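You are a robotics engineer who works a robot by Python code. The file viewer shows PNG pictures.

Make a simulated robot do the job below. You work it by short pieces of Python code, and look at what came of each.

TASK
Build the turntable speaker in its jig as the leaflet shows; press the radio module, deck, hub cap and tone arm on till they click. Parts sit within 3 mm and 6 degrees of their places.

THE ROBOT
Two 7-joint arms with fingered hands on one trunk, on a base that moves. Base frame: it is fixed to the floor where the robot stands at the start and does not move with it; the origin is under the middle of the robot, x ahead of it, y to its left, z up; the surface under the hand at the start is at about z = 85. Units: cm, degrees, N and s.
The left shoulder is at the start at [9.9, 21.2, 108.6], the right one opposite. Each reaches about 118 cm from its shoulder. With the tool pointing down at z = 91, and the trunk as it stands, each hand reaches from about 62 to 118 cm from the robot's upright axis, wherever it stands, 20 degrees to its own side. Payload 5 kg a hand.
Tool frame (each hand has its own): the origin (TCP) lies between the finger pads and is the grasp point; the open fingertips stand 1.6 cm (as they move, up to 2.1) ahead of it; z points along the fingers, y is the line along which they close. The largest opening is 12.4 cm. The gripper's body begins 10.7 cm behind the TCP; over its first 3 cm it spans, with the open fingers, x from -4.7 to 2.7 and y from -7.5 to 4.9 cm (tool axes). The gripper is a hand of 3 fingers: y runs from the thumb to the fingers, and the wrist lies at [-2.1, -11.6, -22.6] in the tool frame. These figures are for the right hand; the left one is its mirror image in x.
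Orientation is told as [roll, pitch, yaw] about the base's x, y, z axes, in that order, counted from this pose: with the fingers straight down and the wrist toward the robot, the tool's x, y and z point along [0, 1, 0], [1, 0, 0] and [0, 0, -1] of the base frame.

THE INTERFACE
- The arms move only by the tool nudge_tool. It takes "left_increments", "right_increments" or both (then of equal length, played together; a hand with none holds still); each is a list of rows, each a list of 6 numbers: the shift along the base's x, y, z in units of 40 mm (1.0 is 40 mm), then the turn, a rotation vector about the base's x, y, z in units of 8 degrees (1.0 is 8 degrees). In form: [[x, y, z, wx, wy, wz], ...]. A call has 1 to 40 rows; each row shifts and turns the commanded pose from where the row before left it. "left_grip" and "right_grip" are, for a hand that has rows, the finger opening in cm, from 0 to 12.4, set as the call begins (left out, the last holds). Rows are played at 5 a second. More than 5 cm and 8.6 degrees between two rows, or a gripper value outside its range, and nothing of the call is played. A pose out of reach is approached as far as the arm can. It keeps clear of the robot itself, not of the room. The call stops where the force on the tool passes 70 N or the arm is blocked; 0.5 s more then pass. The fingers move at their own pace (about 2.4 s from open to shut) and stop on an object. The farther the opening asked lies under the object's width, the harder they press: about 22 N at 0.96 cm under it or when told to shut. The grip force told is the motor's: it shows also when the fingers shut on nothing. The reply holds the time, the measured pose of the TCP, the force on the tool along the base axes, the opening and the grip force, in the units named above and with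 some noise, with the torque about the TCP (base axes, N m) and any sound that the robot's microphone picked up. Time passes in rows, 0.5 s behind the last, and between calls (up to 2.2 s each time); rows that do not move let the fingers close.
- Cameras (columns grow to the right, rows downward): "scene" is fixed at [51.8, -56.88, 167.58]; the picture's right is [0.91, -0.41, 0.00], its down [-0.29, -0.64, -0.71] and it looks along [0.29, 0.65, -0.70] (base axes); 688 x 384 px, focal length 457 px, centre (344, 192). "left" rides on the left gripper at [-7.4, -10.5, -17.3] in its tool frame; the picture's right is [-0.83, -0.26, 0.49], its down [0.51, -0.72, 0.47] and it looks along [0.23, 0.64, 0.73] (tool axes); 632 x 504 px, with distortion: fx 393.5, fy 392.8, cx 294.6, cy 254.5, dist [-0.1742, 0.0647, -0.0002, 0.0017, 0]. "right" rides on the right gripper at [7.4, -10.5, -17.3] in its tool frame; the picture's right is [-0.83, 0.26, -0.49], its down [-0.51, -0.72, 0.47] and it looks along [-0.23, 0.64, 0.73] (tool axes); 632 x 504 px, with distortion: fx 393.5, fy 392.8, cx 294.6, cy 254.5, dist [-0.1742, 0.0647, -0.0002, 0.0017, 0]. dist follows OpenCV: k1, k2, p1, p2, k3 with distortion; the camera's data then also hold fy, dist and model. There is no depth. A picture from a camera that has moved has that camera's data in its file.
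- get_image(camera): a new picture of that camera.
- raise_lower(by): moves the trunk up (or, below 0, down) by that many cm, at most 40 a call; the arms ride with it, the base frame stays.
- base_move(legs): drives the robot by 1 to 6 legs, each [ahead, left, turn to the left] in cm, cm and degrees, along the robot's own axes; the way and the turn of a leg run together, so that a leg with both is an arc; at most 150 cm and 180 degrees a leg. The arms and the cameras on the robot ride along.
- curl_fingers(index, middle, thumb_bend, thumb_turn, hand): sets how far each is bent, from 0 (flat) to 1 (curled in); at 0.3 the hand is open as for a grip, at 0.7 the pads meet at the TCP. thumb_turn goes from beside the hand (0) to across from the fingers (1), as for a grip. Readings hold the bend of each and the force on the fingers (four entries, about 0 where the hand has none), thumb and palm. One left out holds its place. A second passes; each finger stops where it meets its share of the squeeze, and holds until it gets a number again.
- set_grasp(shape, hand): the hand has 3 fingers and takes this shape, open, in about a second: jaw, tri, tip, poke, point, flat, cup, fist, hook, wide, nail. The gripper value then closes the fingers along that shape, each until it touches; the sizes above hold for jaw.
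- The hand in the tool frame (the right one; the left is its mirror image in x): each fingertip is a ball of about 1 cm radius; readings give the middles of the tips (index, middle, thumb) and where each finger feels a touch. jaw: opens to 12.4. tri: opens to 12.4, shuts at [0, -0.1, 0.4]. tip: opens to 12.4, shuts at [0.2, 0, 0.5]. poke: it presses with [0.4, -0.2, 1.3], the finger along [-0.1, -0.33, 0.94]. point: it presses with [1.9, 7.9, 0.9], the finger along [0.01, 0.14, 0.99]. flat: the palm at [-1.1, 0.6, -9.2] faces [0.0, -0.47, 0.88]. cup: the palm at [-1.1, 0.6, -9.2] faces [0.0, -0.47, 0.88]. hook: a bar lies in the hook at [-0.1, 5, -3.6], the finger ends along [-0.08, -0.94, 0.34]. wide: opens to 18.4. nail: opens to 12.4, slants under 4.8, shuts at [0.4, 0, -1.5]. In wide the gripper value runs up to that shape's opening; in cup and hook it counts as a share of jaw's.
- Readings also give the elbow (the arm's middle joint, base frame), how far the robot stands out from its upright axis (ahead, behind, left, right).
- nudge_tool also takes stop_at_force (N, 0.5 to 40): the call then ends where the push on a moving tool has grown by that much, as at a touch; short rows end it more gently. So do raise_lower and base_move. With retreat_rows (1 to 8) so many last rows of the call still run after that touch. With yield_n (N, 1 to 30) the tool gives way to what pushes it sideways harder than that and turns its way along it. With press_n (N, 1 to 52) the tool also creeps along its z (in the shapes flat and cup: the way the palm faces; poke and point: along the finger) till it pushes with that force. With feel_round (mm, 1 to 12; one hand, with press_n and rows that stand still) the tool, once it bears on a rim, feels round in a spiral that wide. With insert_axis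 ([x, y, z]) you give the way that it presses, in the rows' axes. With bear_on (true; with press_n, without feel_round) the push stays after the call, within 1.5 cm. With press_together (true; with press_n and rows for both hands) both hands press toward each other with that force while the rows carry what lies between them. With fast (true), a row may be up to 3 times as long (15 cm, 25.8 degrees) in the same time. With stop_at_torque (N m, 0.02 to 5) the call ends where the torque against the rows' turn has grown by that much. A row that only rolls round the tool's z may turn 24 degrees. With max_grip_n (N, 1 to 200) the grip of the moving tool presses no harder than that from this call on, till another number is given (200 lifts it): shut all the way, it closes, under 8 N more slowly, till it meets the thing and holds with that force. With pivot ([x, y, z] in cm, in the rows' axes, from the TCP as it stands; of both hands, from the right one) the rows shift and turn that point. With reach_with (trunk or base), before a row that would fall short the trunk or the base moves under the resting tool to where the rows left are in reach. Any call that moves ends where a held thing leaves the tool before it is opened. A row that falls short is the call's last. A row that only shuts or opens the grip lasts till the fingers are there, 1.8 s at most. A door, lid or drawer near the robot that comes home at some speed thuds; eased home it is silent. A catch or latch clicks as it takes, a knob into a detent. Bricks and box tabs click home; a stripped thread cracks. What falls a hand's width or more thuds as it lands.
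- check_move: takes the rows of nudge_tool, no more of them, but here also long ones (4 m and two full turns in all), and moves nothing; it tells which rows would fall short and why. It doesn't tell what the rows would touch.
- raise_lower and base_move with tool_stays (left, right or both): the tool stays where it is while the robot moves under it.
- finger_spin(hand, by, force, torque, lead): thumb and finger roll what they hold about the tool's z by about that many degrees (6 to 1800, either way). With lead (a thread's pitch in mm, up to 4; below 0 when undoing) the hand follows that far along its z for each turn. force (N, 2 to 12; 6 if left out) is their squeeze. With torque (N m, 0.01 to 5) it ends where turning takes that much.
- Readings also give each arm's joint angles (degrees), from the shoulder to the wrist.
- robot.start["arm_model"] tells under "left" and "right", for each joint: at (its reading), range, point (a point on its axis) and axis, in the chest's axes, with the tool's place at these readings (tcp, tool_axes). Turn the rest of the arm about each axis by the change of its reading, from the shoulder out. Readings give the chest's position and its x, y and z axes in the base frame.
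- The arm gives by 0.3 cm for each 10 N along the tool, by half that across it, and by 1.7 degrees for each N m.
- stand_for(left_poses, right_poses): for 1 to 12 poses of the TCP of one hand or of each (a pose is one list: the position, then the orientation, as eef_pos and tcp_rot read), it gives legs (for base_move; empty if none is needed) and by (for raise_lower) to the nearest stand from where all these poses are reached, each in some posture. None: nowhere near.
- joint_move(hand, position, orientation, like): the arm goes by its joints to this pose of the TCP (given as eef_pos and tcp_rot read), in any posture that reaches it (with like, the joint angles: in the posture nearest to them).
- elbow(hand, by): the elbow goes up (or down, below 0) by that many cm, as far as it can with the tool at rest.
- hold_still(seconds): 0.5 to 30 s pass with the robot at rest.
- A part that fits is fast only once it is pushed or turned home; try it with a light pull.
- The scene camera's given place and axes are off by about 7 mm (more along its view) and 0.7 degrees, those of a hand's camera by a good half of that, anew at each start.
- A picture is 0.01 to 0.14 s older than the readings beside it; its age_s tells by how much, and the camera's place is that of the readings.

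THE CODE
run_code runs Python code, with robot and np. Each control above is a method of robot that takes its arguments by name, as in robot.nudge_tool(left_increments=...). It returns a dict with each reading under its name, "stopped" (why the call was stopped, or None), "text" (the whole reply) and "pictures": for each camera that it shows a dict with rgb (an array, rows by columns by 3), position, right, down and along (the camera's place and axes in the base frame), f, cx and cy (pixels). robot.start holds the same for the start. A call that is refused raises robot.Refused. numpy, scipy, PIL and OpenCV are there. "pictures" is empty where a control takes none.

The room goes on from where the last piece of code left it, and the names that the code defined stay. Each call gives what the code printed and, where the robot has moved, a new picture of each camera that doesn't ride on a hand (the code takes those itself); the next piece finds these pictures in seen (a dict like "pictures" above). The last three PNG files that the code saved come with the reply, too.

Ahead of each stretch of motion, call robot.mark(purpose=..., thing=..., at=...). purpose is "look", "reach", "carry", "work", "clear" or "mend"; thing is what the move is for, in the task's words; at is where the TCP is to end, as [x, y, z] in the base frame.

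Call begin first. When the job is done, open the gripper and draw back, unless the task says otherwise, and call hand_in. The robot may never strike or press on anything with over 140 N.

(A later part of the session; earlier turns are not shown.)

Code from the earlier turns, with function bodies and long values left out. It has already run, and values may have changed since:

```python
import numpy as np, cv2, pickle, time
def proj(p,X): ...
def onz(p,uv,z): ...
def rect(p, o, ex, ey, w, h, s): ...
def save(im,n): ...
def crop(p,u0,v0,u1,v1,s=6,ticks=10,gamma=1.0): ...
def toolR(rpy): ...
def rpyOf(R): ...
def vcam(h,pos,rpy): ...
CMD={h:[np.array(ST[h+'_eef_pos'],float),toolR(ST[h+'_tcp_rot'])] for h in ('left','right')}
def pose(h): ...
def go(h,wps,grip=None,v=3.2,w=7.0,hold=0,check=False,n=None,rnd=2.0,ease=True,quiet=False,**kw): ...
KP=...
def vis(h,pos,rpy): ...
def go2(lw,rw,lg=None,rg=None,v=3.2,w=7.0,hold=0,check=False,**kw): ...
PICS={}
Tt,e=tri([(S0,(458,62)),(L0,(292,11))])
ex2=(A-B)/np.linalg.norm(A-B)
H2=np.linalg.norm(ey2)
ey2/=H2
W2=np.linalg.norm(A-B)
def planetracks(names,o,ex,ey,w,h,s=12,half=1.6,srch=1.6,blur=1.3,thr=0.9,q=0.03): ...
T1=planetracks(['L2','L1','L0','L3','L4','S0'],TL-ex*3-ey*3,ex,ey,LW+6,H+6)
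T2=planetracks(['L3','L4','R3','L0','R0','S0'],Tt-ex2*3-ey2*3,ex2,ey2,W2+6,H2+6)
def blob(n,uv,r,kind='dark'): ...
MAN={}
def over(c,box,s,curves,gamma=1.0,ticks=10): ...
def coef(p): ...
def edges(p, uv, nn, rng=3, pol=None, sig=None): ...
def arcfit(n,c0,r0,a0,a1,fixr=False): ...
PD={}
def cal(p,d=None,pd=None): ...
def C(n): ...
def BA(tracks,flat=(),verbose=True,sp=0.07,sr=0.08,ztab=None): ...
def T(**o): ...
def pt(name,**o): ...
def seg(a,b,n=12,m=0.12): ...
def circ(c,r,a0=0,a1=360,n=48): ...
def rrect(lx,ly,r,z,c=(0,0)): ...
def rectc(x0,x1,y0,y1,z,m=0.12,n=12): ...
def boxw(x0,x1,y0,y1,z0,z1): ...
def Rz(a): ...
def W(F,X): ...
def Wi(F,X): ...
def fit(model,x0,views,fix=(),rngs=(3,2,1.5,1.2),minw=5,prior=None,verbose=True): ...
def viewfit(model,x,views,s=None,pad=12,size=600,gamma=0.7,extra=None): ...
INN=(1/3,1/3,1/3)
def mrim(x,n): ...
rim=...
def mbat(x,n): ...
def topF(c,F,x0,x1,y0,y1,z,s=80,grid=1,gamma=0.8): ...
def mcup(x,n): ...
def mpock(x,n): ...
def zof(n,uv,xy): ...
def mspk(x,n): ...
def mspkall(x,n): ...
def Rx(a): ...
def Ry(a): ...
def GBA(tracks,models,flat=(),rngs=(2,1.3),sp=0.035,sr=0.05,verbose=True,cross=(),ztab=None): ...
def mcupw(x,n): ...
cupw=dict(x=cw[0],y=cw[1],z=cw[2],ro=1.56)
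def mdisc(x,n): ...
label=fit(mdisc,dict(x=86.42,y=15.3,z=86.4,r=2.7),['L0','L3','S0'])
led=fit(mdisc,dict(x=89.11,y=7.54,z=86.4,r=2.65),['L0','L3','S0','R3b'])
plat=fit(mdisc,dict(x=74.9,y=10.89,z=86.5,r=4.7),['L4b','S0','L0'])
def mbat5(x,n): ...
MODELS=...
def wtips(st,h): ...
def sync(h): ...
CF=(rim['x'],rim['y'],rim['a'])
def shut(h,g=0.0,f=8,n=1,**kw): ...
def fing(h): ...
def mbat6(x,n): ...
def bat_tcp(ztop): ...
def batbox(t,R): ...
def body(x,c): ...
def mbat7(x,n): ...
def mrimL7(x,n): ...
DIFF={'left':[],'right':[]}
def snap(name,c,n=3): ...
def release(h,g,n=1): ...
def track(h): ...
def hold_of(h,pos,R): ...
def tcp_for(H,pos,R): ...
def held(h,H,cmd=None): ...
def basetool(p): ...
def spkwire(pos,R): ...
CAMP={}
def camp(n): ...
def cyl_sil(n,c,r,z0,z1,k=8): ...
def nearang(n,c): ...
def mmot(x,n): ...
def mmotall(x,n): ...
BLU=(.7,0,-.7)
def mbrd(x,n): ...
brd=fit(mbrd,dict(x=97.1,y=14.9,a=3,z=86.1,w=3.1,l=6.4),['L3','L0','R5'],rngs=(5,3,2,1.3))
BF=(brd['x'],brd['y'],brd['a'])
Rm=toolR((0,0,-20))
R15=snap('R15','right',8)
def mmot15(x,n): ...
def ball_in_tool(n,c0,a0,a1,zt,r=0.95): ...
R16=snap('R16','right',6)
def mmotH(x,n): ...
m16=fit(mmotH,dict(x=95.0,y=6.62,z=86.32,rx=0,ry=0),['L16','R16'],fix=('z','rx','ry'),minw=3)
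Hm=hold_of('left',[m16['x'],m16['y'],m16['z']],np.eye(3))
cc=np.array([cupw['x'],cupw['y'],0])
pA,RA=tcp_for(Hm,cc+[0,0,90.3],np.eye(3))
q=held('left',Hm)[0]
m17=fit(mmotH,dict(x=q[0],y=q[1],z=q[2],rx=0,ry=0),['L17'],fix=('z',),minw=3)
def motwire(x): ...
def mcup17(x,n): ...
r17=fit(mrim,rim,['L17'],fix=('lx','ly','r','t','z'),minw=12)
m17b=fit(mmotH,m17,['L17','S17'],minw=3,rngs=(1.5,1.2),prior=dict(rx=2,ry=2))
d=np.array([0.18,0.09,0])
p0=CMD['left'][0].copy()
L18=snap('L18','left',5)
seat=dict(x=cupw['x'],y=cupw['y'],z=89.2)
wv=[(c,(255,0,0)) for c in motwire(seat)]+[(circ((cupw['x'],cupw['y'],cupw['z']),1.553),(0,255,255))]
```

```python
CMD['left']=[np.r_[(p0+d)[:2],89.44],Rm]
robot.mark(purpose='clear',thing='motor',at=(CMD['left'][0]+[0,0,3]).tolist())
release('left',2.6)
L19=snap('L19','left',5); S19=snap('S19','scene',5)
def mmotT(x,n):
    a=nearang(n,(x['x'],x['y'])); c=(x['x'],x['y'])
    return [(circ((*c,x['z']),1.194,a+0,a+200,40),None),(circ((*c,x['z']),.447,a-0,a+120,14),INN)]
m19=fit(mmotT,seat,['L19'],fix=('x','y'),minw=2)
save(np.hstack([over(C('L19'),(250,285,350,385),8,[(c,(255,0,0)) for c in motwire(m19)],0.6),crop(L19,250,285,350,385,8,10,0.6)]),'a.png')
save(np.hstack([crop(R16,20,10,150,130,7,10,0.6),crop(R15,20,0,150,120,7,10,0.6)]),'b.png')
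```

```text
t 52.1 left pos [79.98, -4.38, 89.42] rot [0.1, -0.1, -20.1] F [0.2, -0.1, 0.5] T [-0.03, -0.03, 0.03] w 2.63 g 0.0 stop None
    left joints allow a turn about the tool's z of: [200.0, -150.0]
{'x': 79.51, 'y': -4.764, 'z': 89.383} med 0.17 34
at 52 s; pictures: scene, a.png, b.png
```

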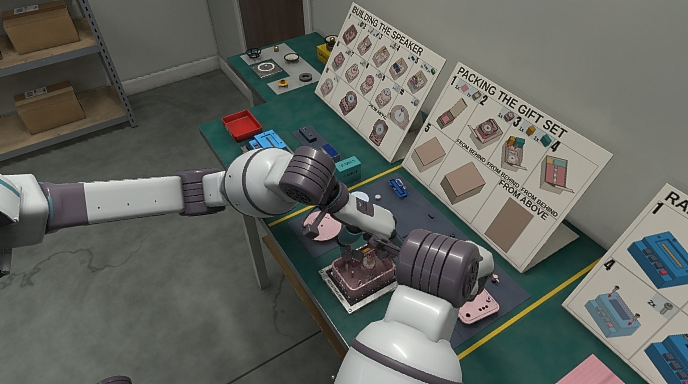

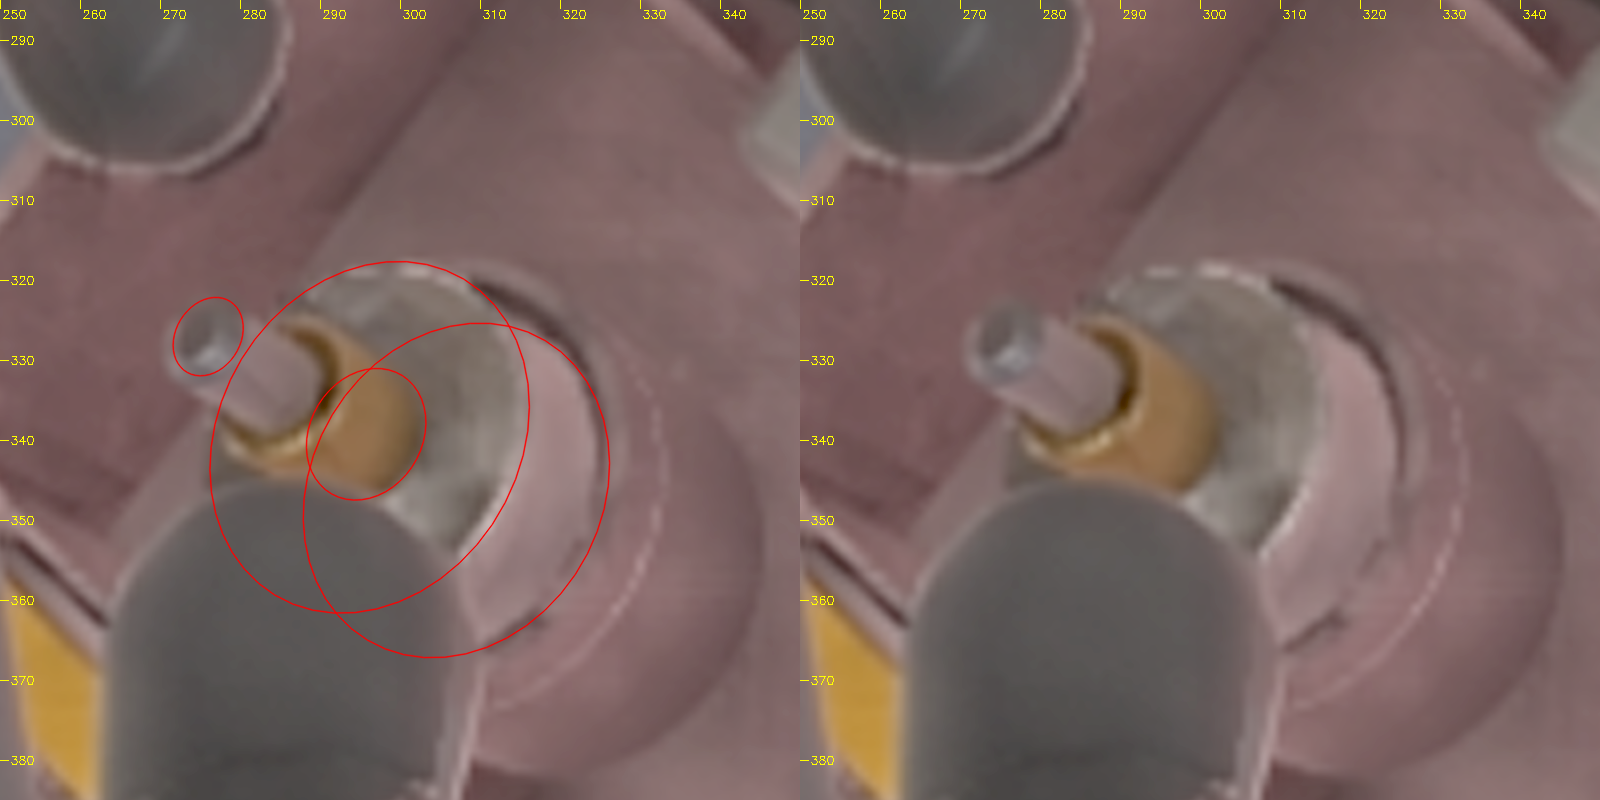

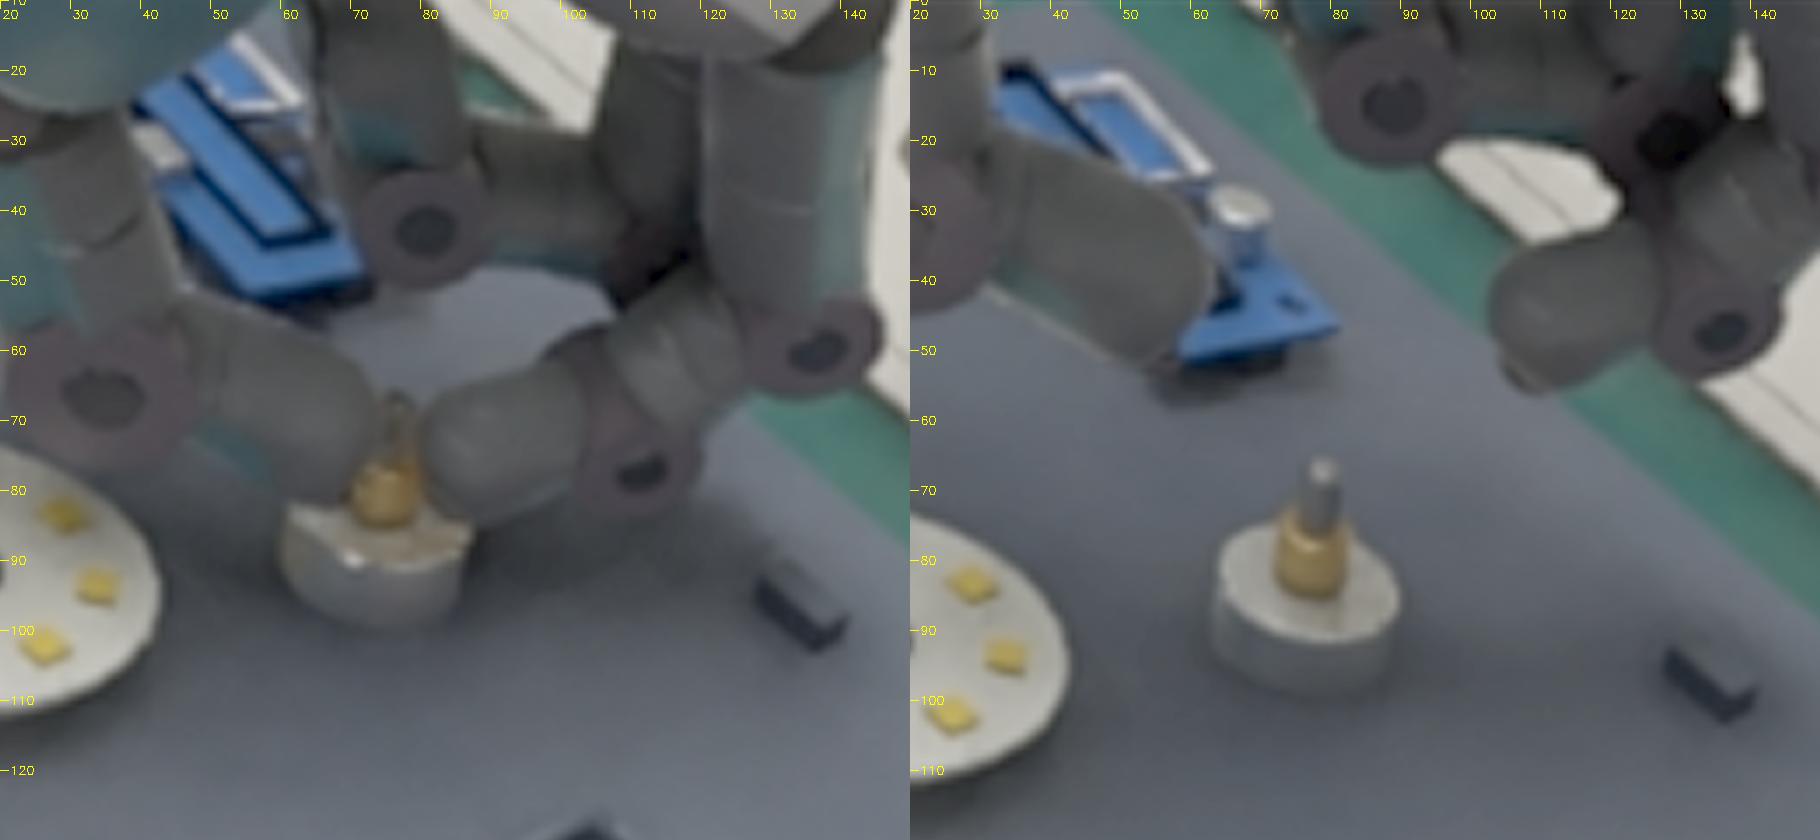

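```python
def sideview(n,h,xt,st=None,y0=-7,y1=7,z0=-6,z1=2.5,s=60,gamma=0.5):
    st=st or PICS[n]['st']; t=np.array(st[h+'_eef_pos']); R=toolR(st[h+'_tcp_rot'])
    im=rect(C(n),t+R@[xt,y0,z0],R[:,1],R[:,2],y1-y0,z1-z0,s); im=(255*(im/255.)**gamma).astype(np.uint8); ov=im.copy()
    for y in range(int(np.ceil(y0)),int(y1)+1):
        c_=int((y-y0)*s); cv2.line(ov,(c_,0),(c_,im.shape[0]),(0,255,255),1)
        for I in (im,ov): cv2.putText(I,str(y),(c_+2,12),0,0.45,(255,255,0),1)
    for z in range(int(np.ceil(z0)),int(z1)+1):
        r=int((z-z0)*s); cv2.line(ov,(0,r),(im.shape[1],r),(0,255,255),1)
        for I in (im,ov): cv2.putText(I,str(z),(2,r-2),0,0.45,(255,255,0),1)
    return cv2.addWeighted(im,0.75,ov,0.25,0)
save(np.vstack([np.hstack([sideview('R16','left',-1.55),sideview('R15','left',-0.85)]),np.hstack([sideview('L5','right',2.0),sideview('L14','right',1.2)])]),'a.png')
vis('right',(76,-25,97),(0,0,25)); vis('right',(75,-24,96),(0,-10,25)); vis('right',(78,-24,96),(10,0,25))
KP['brdC']=tuple(W(CF,[-3.6,0.1,88.5]))
for pos,rpy in (((76,-25,97),(0,0,25)),((75,-24,96),(0,-10,25)),((78,-24,96),(10,0,25)),((76,-23,94),(10,0,25))):
    c=vcam('right',pos,rpy); print(c['position'],proj(c,W(CF,[[-5.3,4,89],[-5.3,-4,89],[-2,4,89],[-2,-4,89],[1.7,.4,91]])).round().tolist())
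    go('right',[(pos,rpy)],check=True)
```

```text
right (76, -25, 97) (0, 0, 25) cam [ 63.34 -22.64 114.39]
    caseNL(15,119|35) caseNR(71,211|30) caseFL(135,83|41) caseFR(196,150|36) batt(237,136|44) spk(195,98|46) motor(183,54|52) board(159,16|59) cap(120,21|55) led(136,58|50) label(74,15|54) radio(237,172|42) strip(238,306|33)
right (75, -24, 96) (0, -10, 25) cam [ 59.74 -22.85 111.31]
    caseNL(23,138|34) caseNR(82,226|29) caseFL(137,114|41) caseFR(199,176|37) batt(231,168|45) spk(190,132|47) motor(175,94|52) board(150,60|60) cap(115,62|56) led(131,95|50) label(72,55|54) radio(234,202|42) strip(246,326|33)
right (78, -24, 96) (10, 0, 25) cam [ 66.66 -24.48 114.43]
    caseNL(13,173|36) caseNR(69,256|30) caseFL(131,121|40) caseFR(196,179|35) batt(241,159|42) spk(197,127|45) motor(182,86|51) board(158,53|58) cap(120,64|55) led(136,97|49) label(75,66|54) radio(245,196|40) strip(252,335|32)
[ 63.34 -22.64 114.39] [[10.0, 151.0], [83.0, 226.0], [50.0, 134.0], [119.0, 204.0], [121.0, 129.0]]
every row is in reach
right fingertips at the last pose, as now bent (base frame): [[78.4, -23.0, 96.5], [79.2, -25.2, 96.6], [73.2, -26.3, 96.6]]
[ 59.74 -22.85 111.31] [[18.0, 167.0], [94.0, 241.0], [57.0, 154.0], [128.0, 222.0], [129.0, 151.0]]
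every row is in reach
right fingertips at the last pose, as now bent (base frame): [[77.4, -22.0, 96.1], [78.2, -24.1, 96.1], [72.3, -25.3, 95.1]]
[ 66.66 -24.48 114.43] [[11.0, 204.0], [82.0, 270.0], [48.0, 183.0], [118.0, 243.0], [115.0, 169.0]]
every row is in reach
right fingertips at the last pose, as now bent (base frame): [[80.3, -21.9, 95.7], [81.2, -24.1, 95.4], [75.1, -25.2, 95.6]]
[ 64.66 -23.48 112.43] [[38.0, 183.0], [114.0, 250.0], [76.0, 163.0], [149.0, 224.0], [145.0, 149.0]]
every row is in reach
right fingertips at the last pose, as now bent (base frame): [[78.3, -21.0, 93.7], [79.2, -23.1, 93.4], [73.1, -24.3, 93.6]]
at 52 s; pictures: scene, a.png
```

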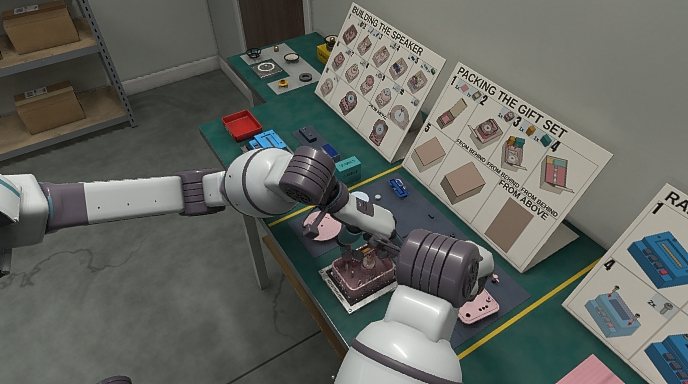

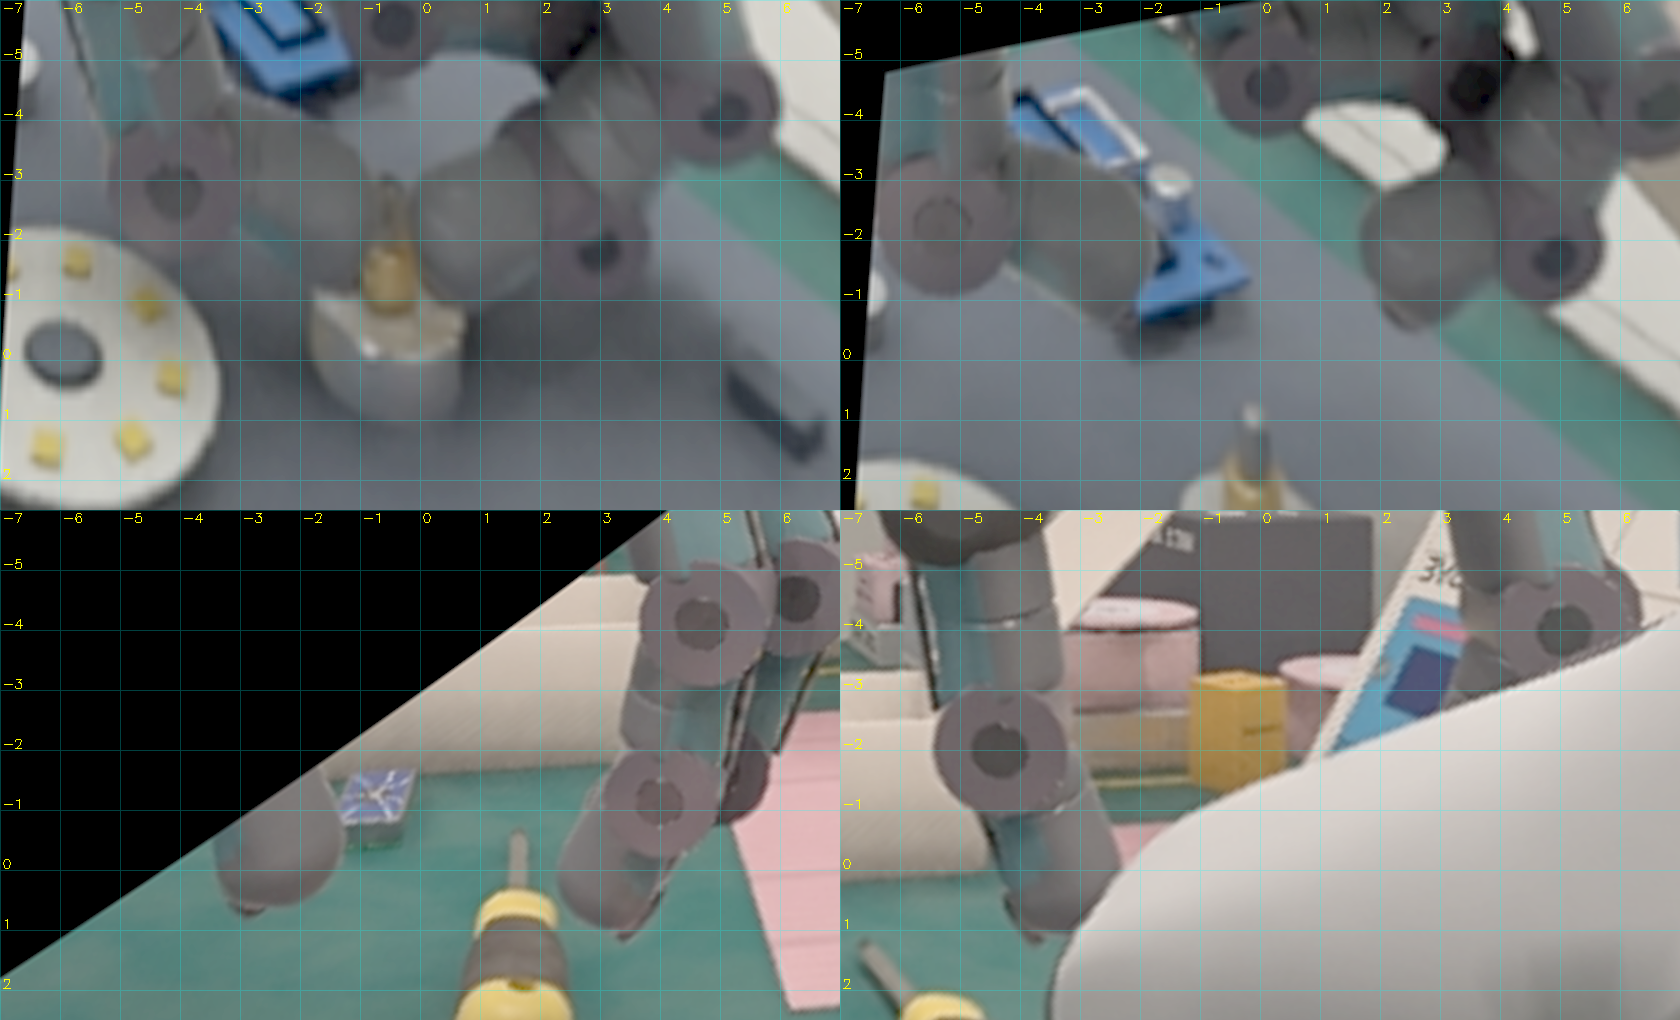

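```python
capw=W(BF,[1.02,-1.32,0]); print(capw)
Rc=toolR((0,0,brd['a']-48))@Rx(-4)
gnail=np.array([-0.42,-0.2,-0.35])   # between the nail tips when shut
pc_=capw+[0,0,86.05+0.30]-Rc@gnail; print(pc_,rpyOf(Rc))
p0=CMD['left'][0].copy()
lw=[(p0+[0,0,3.0],None),(p0+[3,3,4.2],None),(pc_+[-1.5,-1.5,5],Rc),(pc_+[0,0,2.2],Rc)]
rw=[((76,-23.5,94.5),(10,0,25))]
go2(lw,rw,check=True)
robot.mark(purpose='reach',thing='main board',at=pc_.tolist())
go2(lw,rw,lg=2.4,v=2.8,hold=3); track('left'); track('right'); fing('left')
L20=snap('L20','left',5); R20=snap('R20','right',6); S20=snap('S20','scene',5)
save(crop(L20,0,0,632,504,2,50,0.7),'a.png'); save(crop(R20,0,0,320,400,3.5,20,0.7),'b.png')
```

```text
[98.66 13.69  0.  ]
[99.12 13.81 86.01] [  0.   -4.  -47.5]
every row is in reach
left fingertips at the last pose, as now bent (base frame): [[100.3, 11.9, 89.7], [99.5, 15.4, 93.8], [97.2, 15.5, 89.5]]
right fingertips at the last pose, as now bent (base frame): [[78.3, -21.5, 94.2], [79.2, -23.6, 93.9], [73.1, -24.8, 94.1]]
t 55.6 left pos [99.2, 13.79, 88.05] rot [-0.1, -4.2, -47.5] F [0.8, -0.7, 0.0] T [0.01, -0.02, -0.01] w 2.38 g 0.0 stop None
    left joints allow a turn about the tool's z of: [50.0, -120.0] | right joints allow a turn about the tool's z of: [330.0, -10.0]
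t 55.6 right pos [75.86, -23.53, 94.49] rot [9.7, -0.2, 25.0] F [-0.8, 0.3, -0.5] T [0.0, -0.01, 0.01] w 4.05 g 0.1 stop None
    left joints allow a turn about the tool's z of: [50.0, -120.0] | right joints allow a turn about the tool's z of: [330.0, -10.0]
   meas-cmd [ 0.08 -0.02 -0.16] mean [-0.01 -0.05 -0.12] rot err [-0.21 -0.06 -0.01]
   meas-cmd [-0.14 -0.03 -0.01] mean [-0.14 -0.03 -0.01] rot err [-0.19 -0.31 -0.  ]
   tips [[-0.48, 2.24, -1.32], [1.22, -0.37, -5.73], [-0.3, -2.33, -1.7]] ff [0.0, 0.1, 0.0, 0.1, 0.0, 0.1] world [[100.29, 11.89, 89.53], [99.57, 15.2, 93.74], [97.33, 15.39, 89.58]]
at 56 s; pictures: scene, a.png, b.png
```

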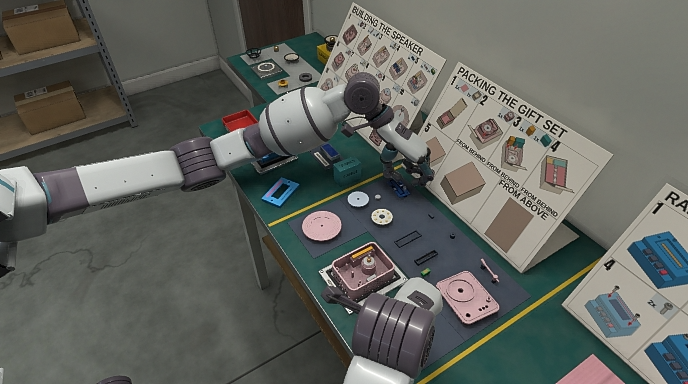

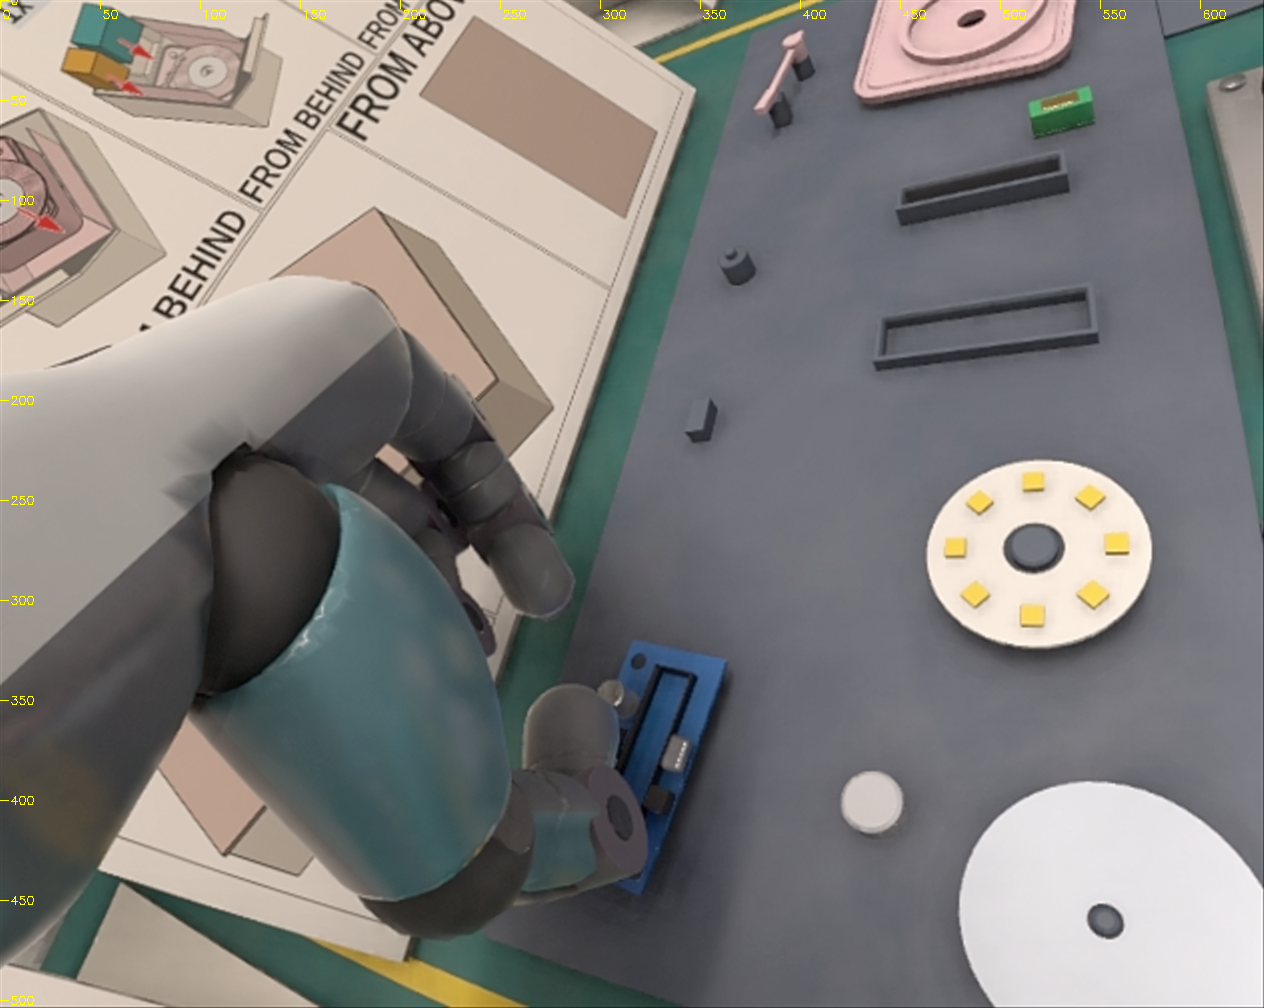

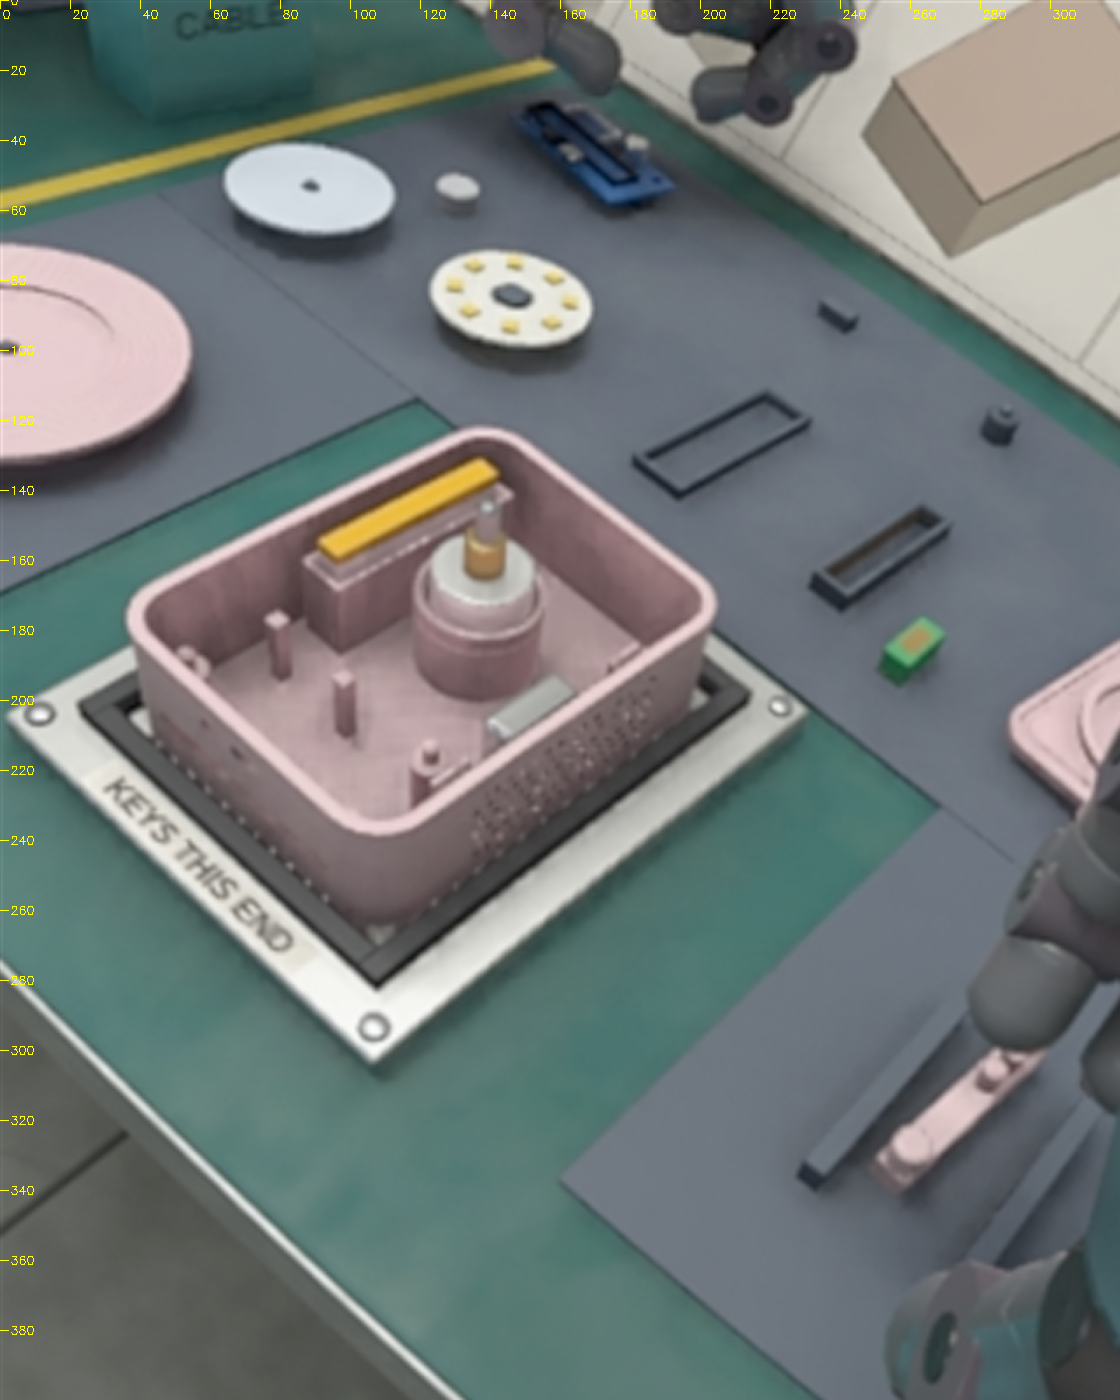

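```python
MAN['scrFR']['R20']=np.array([222.6,201.6]); MAN['scrNL']['R20']=np.array([11.3,204.0]); MAN['scrFL']['L15']=np.array([545.4,431.0])
MAN['matD']['R20']=np.array([159.5,337.5]); MAN['matE']['R20']=np.array([269,230]); MAN['label']['R20']=blob('R20',(88.6,52.7),6); MAN['label']['L20']=blob('L20',(552.6,460),14)
MAN.pop('led',None)
T3=planetracks(['L15','L20','L3','L4','R3b','R0'],Tt-ex2*3-ey2*3,ex2,ey2,W2+6,H2+6); print(len(T3))
tr=list(MAN.values())+T1[::2]+T2[::2]+T3; flat=[i for i,k in enumerate(MAN) if k.startswith('mat')]
MODELS['rim']=(mrim,rim,['L4','L5','R0','R5','S4','R20','L10'])
MODELS['label']=(mdisc,label,['L0','L3','S0','L20','R20']); MODELS['led']=(mdisc,led,['L0','L3','S0','R3b','L20','R20','L15']); MODELS['plat']=(mdisc,plat,['L4','S0','L0','R20'])
X,err=GBA(tr,MODELS,flat,rngs=(3,1.5),sp=0.055,sr=0.08)
for k,x,e in zip(MAN,X,err): print(k,x,round(e,2))
CF=(rim['x'],rim['y'],rim['a']); CAMP.clear()
save(np.hstack([crop(L20,280,310,380,455,7,10,0.5),crop(R20,135,15,205,75,14,10,0.5)[:1015] if False else cv2.resize(crop(R20,135,0,205,100,10,10,0.5),(710,1015))]),'a.png')
```

```text
26
scene [ 0.23 -0.02  0.81  0.21  0.74 -0.36] [0.19 0.16 0.13 0.08 0.1  0.07]
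left [ 0.06 -0.01  0.54 -0.12 -0.26 -0.52] [0.04 0.04 0.06 0.07 0.06 0.06]
right [ 0.38  0.18 -0.33 -0.01 -0.07  0.56] [0.06 0.06 0.07 0.08 0.08 0.06]
L0 [-0.02 -0.01 -0.02  0.02  0.05 -0.03]; L1 [ 0.01 -0.01 -0.01  0.    0.    0.  ]; L10 [-0.05 -0.03  0.01 -0.04 -0.02 -0.04]; L15 [-0.04  0.02  0.03 -0.02  0.02  0.04]; L2 [-0.    0.02 -0.02  0.   -0.01  0.02]; L20 [ 0.04 -0.01 -0.09  0.05  0.02 -0.02]; L3 [ 0.05  0.01 -0.02 -0.03  0.   -0.01]; L4 [-0.02 -0.    0.05  0.09 -0.05  0.03]; L5 [-0.    0.02  0.04 -0.07  0.06 -0.04]; R0 [ 0.01  0.01  0.03  0.06 -0.05 -0.  ]; R20 [ 0.02 -0.02  0.05  0.04  0.02 -0.01]; R3 [-0.01 -0.01 -0.02 -0.06  0.02 -0.04]; R3b [ 0.01 -0.01 -0.01 -0.06  0.01  0.03]; R5 [ 0.01 -0.   -0.01 -0.01 -0.02  0.05]; 
tips [[-1.2, -0.1], [-0.4, -0.3], [0.4, -1.4], [0.3, 1.6], [-0.4, 0.0], [-1.2, 1.2]]
rim {'x': 77.951, 'y': -5.36, 'a': 8.565, 'z': 89.333, 'lx': 11.158, 'ly': 8.557, 'r': 1.283, 't': 0.317} [0.12, 0.11, 0.13, 0.09, 0.13, 0.12, 0.08]
cup {'x': 79.562, 'y': -4.743, 'z': 88.43, 'ro': 1.552} [0.01, 0.1, 0.13, 0.12]
bat {'x': 92.826, 'y': -6.668, 'a': 8.486, 'z': 88.027, 'l': 5.103, 't': 0.757} [0.03, 0.24, 0.12, 0.12, 0.12]
label {'x': 86.507, 'y': 15.356, 'z': 86.227, 'r': 2.615} [0.11, 0.03, 0.12, 0.11, 0.13]
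led {'x': 89.182, 'y': 7.653, 'z': 86.23, 'r': 2.515} [0.11, 0.11, 0.12, 0.25, 0.12, 0.23, 0.12]
plat {'x': 75.003, 'y': 10.898, 'z': 86.393, 'r': 4.586} [0.12, 0.11, 0.03, 0.14]
label [86.5  15.36 86.26] 0.11
plat [75.   10.88 86.33] 0.1
deckc [ 94.51 -17.29  86.15] 0.18
deckk [ 92.38 -22.88  86.58] 0.18
scrFR [85.6  -9.87 85.77] 0.47
scrNL [70.29 -0.85 85.71] 0.08
matA [70.12  3.62 85.13] 0.45
matB [100.55  21.08  85.22] 0.43
matC [82.74 18.37 85.03] 0.8
matD [ 73.09 -16.8   84.87] 0.51
matE [ 87.61 -14.54  85.08] 0.34
shaft [95.21  6.6  88.21] 0.15
scrFL [83.95  1.21 85.74] 0.24
at 56 s; pictures: a.png
```

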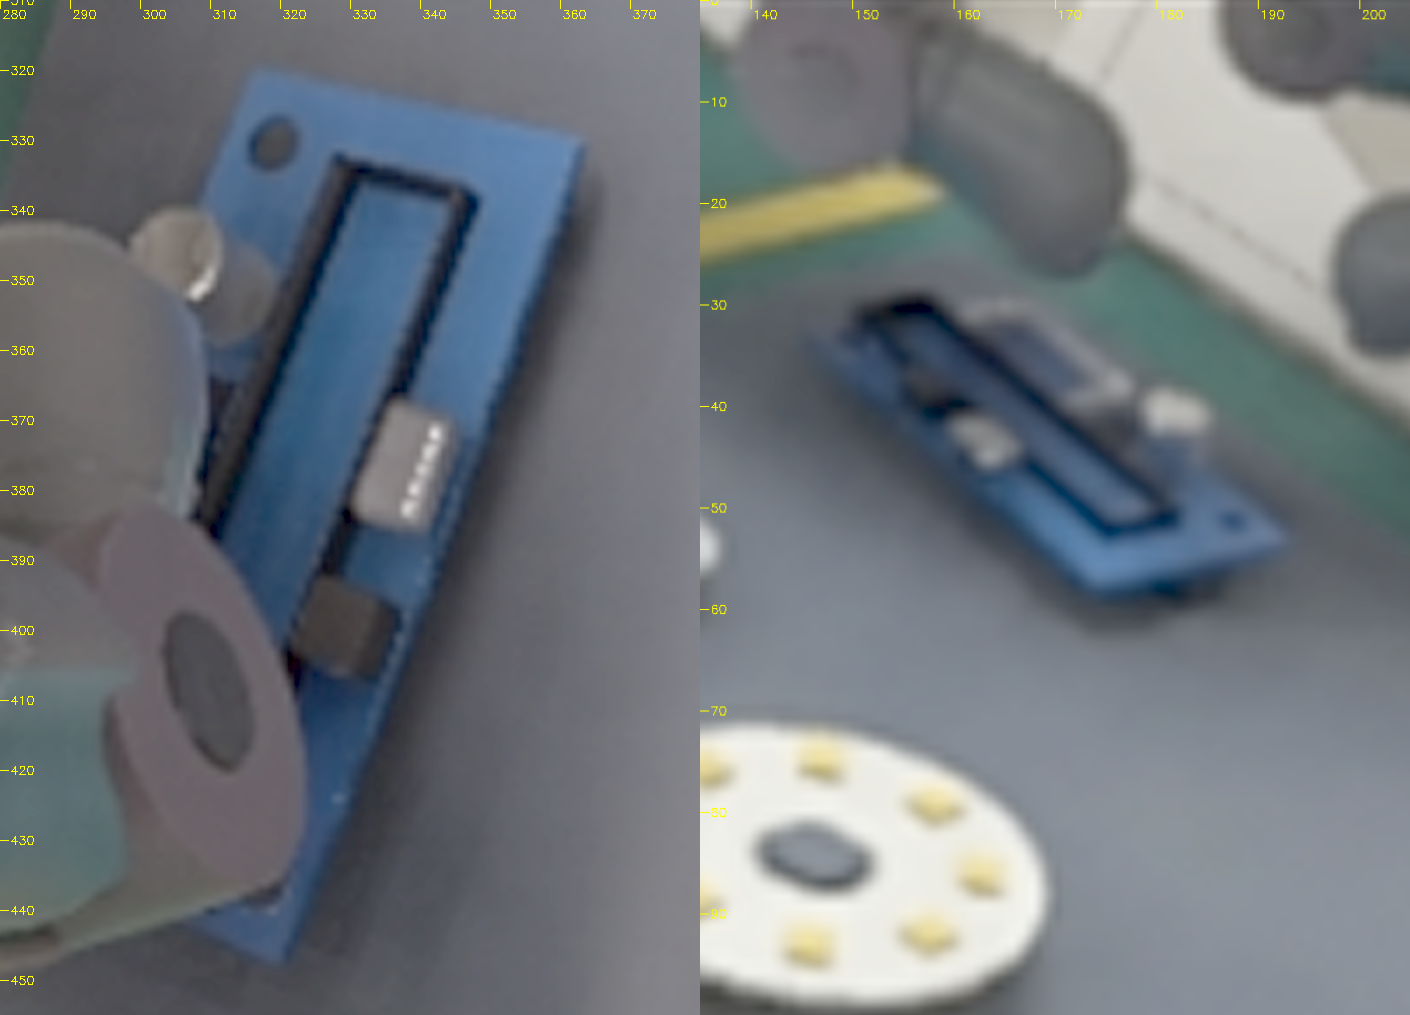

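```python
def brd_edges(x,n,which=(0,1,2,3),lim=None):
    # silhouette edges: bottom edge where the side faces the camera, else top edge
    cam=camp(n); w,l=x['w']/2,x['l']/2; o=[]
    P_=[(w,-l),(w,l),(-w,l),(-w,-l)]; N_=[(1,0),(0,1),(-1,0),(0,-1)]
    for i in which:
        a,b=np.array(P_[i]),np.array(P_[(i+1)%4]); t0,t1=(lim or {}).get(i,(0.04,0.96))
        mid=body(x,[*(a+b)/2,0]); nw=Rz(x['a'])@np.r_[N_[i],0]
        z=-x['th'] if (cam-mid)@nw>0 else 0
        o.append((body(x,seg((*(a+(b-a)*t0),z),(*(a+(b-a)*t1),z),18,0)),BLU))
    return o
def mbrd2(x,n):
    if n=='L20': o=brd_edges(x,n,(2,3,0),{0:(0.03,0.17)}); hs=[0]
    elif n in('L3',): o=brd_edges(x,n); hs=[0,1]
    else: o=brd_edges(x,n); hs=[]
    for k in hs:
        c=(x['hx'],x['hy'],-0.04) if k==0 else (x['gx'],x['gy'],-0.04)
        o.append((body(x,circ(c,x['hr'],n=20)),(-.7,0,.7)))
    return o
brd=fit(mbrd2,dict(x=97.68,y=15.05,a=0.5,z=86.0,w=3.05,l=6.42,th=0.16,hx=1.13,hy=-2.6,gx=-1.13,gy=2.7,hr=0.24),['L3','L0','R5','L20','R20'],fix=('th',),rngs=(3,2,1.3))
BF=(brd['x'],brd['y'],brd['a'])
save(viewfit(mbrd2,brd,['L3','L20','R20']),'a.png')
cp=pt('cap top',L3=(435.7,248.7),R5=(67.3,29.6),L0=(494,170.7),L20=(305.2,346.3),R20=(181.8,40.3)); print(Wi(BF,cp))
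print('cap in L20',onz(C('L20'),(305.2,346.3),cp[2]),'L20 tool - cmd',C('L20')['tool'][0]-CMD['left'][0])
def mpost(x,n):
    c=(x['x'],x['y']); a=nearang(n,c)
    return [(circ((*c,x['z']),x['r'],a-130,a+130,24),None)]+[(s_,None) for s_ in cyl_sil(n,c,x['rp'],x['z']+0.2,x['z']+0.45,4)]
PD['L12']=np.zeros(6)
q=W(CF,[-2.46,-2.5,0]); postR=fit(mpost,dict(x=q[0],y=q[1],z=88.0,r=0.45,rp=0.17),['L4','L5','R0','L10'],rngs=(2,1.5,1),minw=4); print(Wi(CF,[postR['x'],postR['y'],0]))
q=W(CF,[-4.72,2.83,0]); postL=fit(mpost,dict(x=q[0],y=q[1],z=postR['z'],r=postR['r'],rp=postR['rp']),['L4','L10'],fix=('z','r','rp'),rngs=(2,1.5,1),minw=4); print(Wi(CF,[postL['x'],postL['y'],0]))
save(np.vstack([viewfit(mpost,postR,['L4','L5','L10'],size=450),viewfit(mpost,postL,['L4','L10','R20'],size=450)]),'b.png')
print(pt('shaft top',R20=(139.3,145.5),L19=(275.5,327.5)))
```

```text
{'x': 97.699, 'y': 15.039, 'a': 0.576, 'z': 86.002, 'w': 3.067, 'l': 6.423, 'th': 0.16, 'hx': 1.079, 'hy': -2.62, 'gx': -1.128, 'gy': 2.685, 'hr': 0.21} med 0.14 339
cap top [98.67 13.72 86.83] e 0.5
[ 0.95 -1.33 86.83]
cap in L20 [98.67 13.69 86.83] L20 tool - cmd [ 0.07 -0.02 -0.15]
{'x': 75.902, 'y': -8.201, 'z': 88.053, 'r': 0.447, 'rp': 0.202} med 0.11 127
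[-2.45 -2.5   0.  ]
{'x': 72.877, 'y': -3.297, 'z': 88.053, 'r': 0.447, 'rp': 0.202} med 0.28 53
[-4.71  2.8   0.  ]
shaft top [79.65 -4.68 90.99] e 1.0
[79.65 -4.68 90.99]
at 56 s; pictures: a.png, b.png
```

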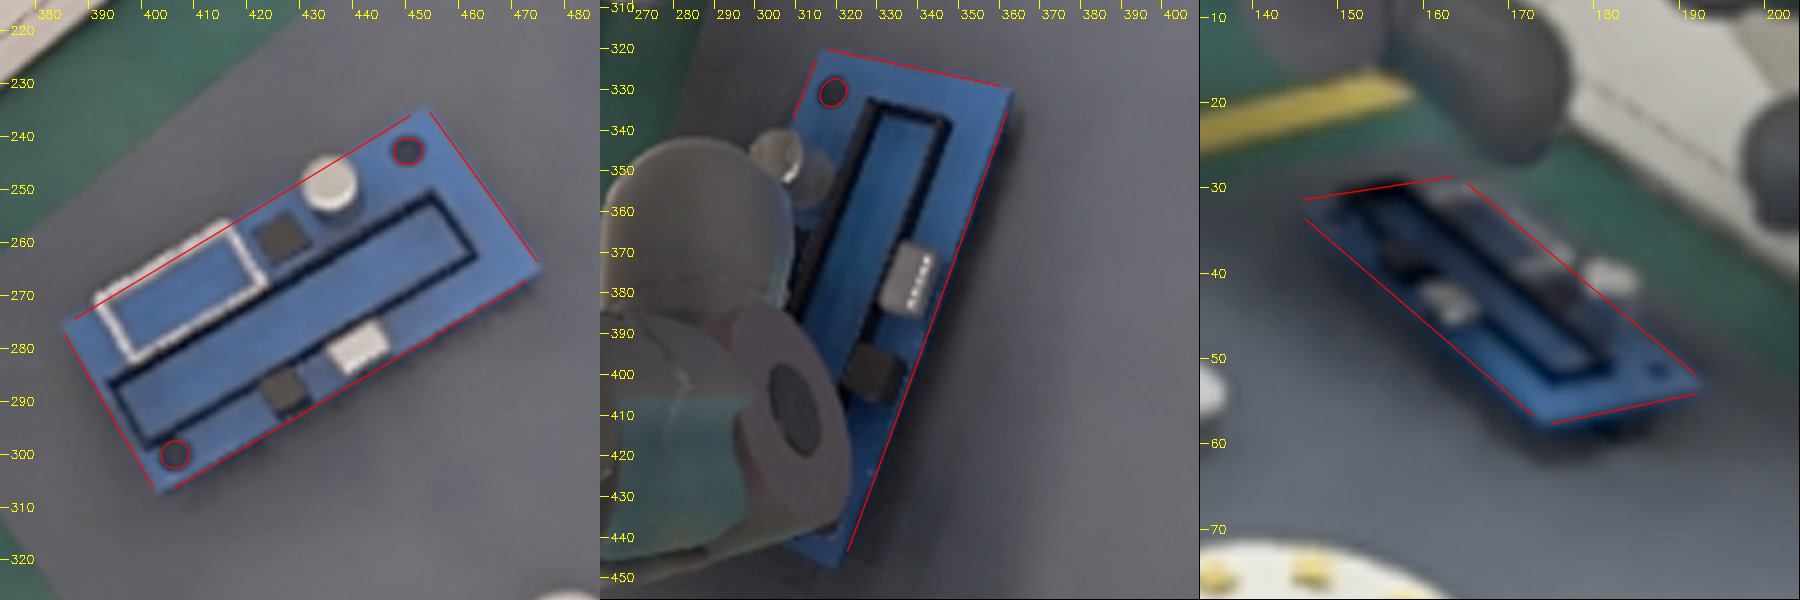

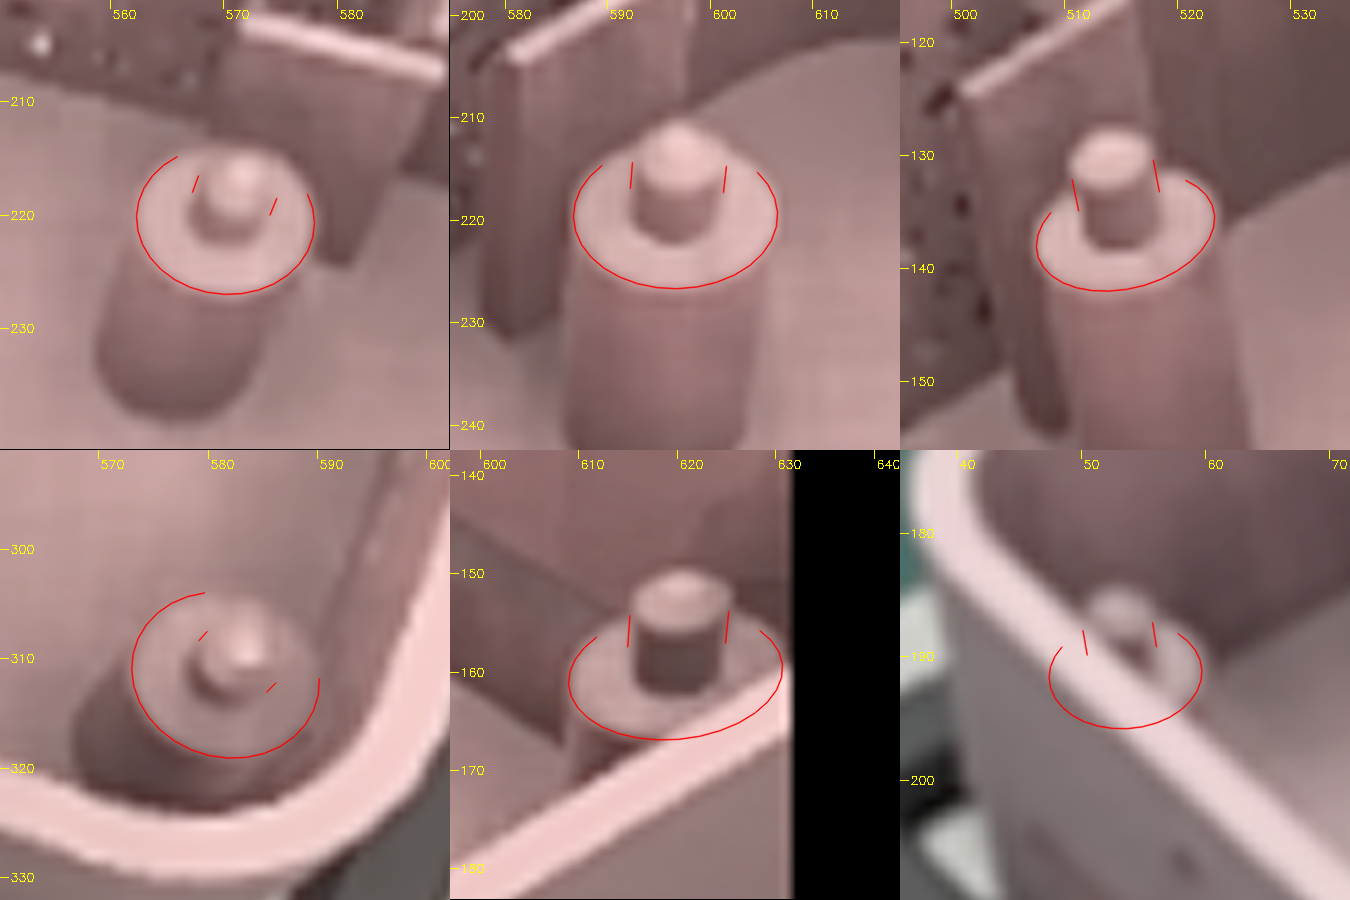

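```python
CMD['left'][0]=CMD['left'][0]+[0.06,-0.02,-0.13]; DIFF['left']=[]
CMD['right'][0]=CMD['right'][0]+[-0.10,-0.04,0.03]; DIFF['right']=[]
gnail=np.array([-0.38,-0.18,-0.35])
pc_=np.array([98.68,13.70,86.27])-Rc@gnail; print(pc_)
robot.mark(purpose='reach',thing='main board',at=pc_.tolist())
go('left',[(pc_+[0,0,1],Rc),(pc_,Rc)],grip=1.9,v=0.6,stop_at_force=3,rnd=0.2); track('left')
L21=snap('L21','left',4)
shut('left',0,6,n=1)
L22=snap('L22','left',5); R22=snap('R22','right',6)
def brdwire(x): return [body(x,c) for c in rectc(-x['w']/2,x['w']/2,-x['l']/2,x['l']/2,0,0,2)+[circ((1.11,-2.61,0),.24,n=16),circ((-1.13,2.69,0),.24,n=16),circ((0.96,-1.33,0.83),.39,n=16)]]
wv=[(c,(255,0,0)) for c in brdwire(brd)]
save(np.hstack([over(C('L21'),(250,285,360,445),5.5,wv,0.5),over(C('L22'),(250,285,360,445),5.5,wv,0.5),over(C('R22'),(135,0,205,80),11,wv,0.5)]),'a.png')
```

```text
[99.1  13.81 85.93]
t 57.1 left pos [99.1, 13.83, 86.11] rot [0.0, -4.2, -47.5] F [-0.2, -0.2, 0.5] T [0.01, 0.02, 0.02] w 1.81 g 0.0 stop None
    left joints allow a turn about the tool's z of: [50.0, -160.0]
   meas-cmd [0.   0.02 0.18] mean [0.   0.02 0.18] rot err [-0.15 -0.14  0.  ]
t 58.5 left pos [99.09, 13.84, 86.06] rot [0.0, -4.2, -47.5] F [0.0, -0.6, 1.8] T [0.01, 0.01, -0.01] w 0.17 g 5.5 stop None
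    left joints allow a turn about the tool's z of: [50.0, -160.0]
   tips [[-0.57, 1.36, -1.46], [1.22, -0.37, -5.73], [-0.19, -0.95, -1.5]] ff [1.3, 0.0, 0.1, 0.0, 1.9, 0.0] world [[99.51, 12.53, 87.62], [99.46, 15.25, 91.75], [98.24, 14.49, 87.49]]
at 58 s; pictures: scene, a.png
```

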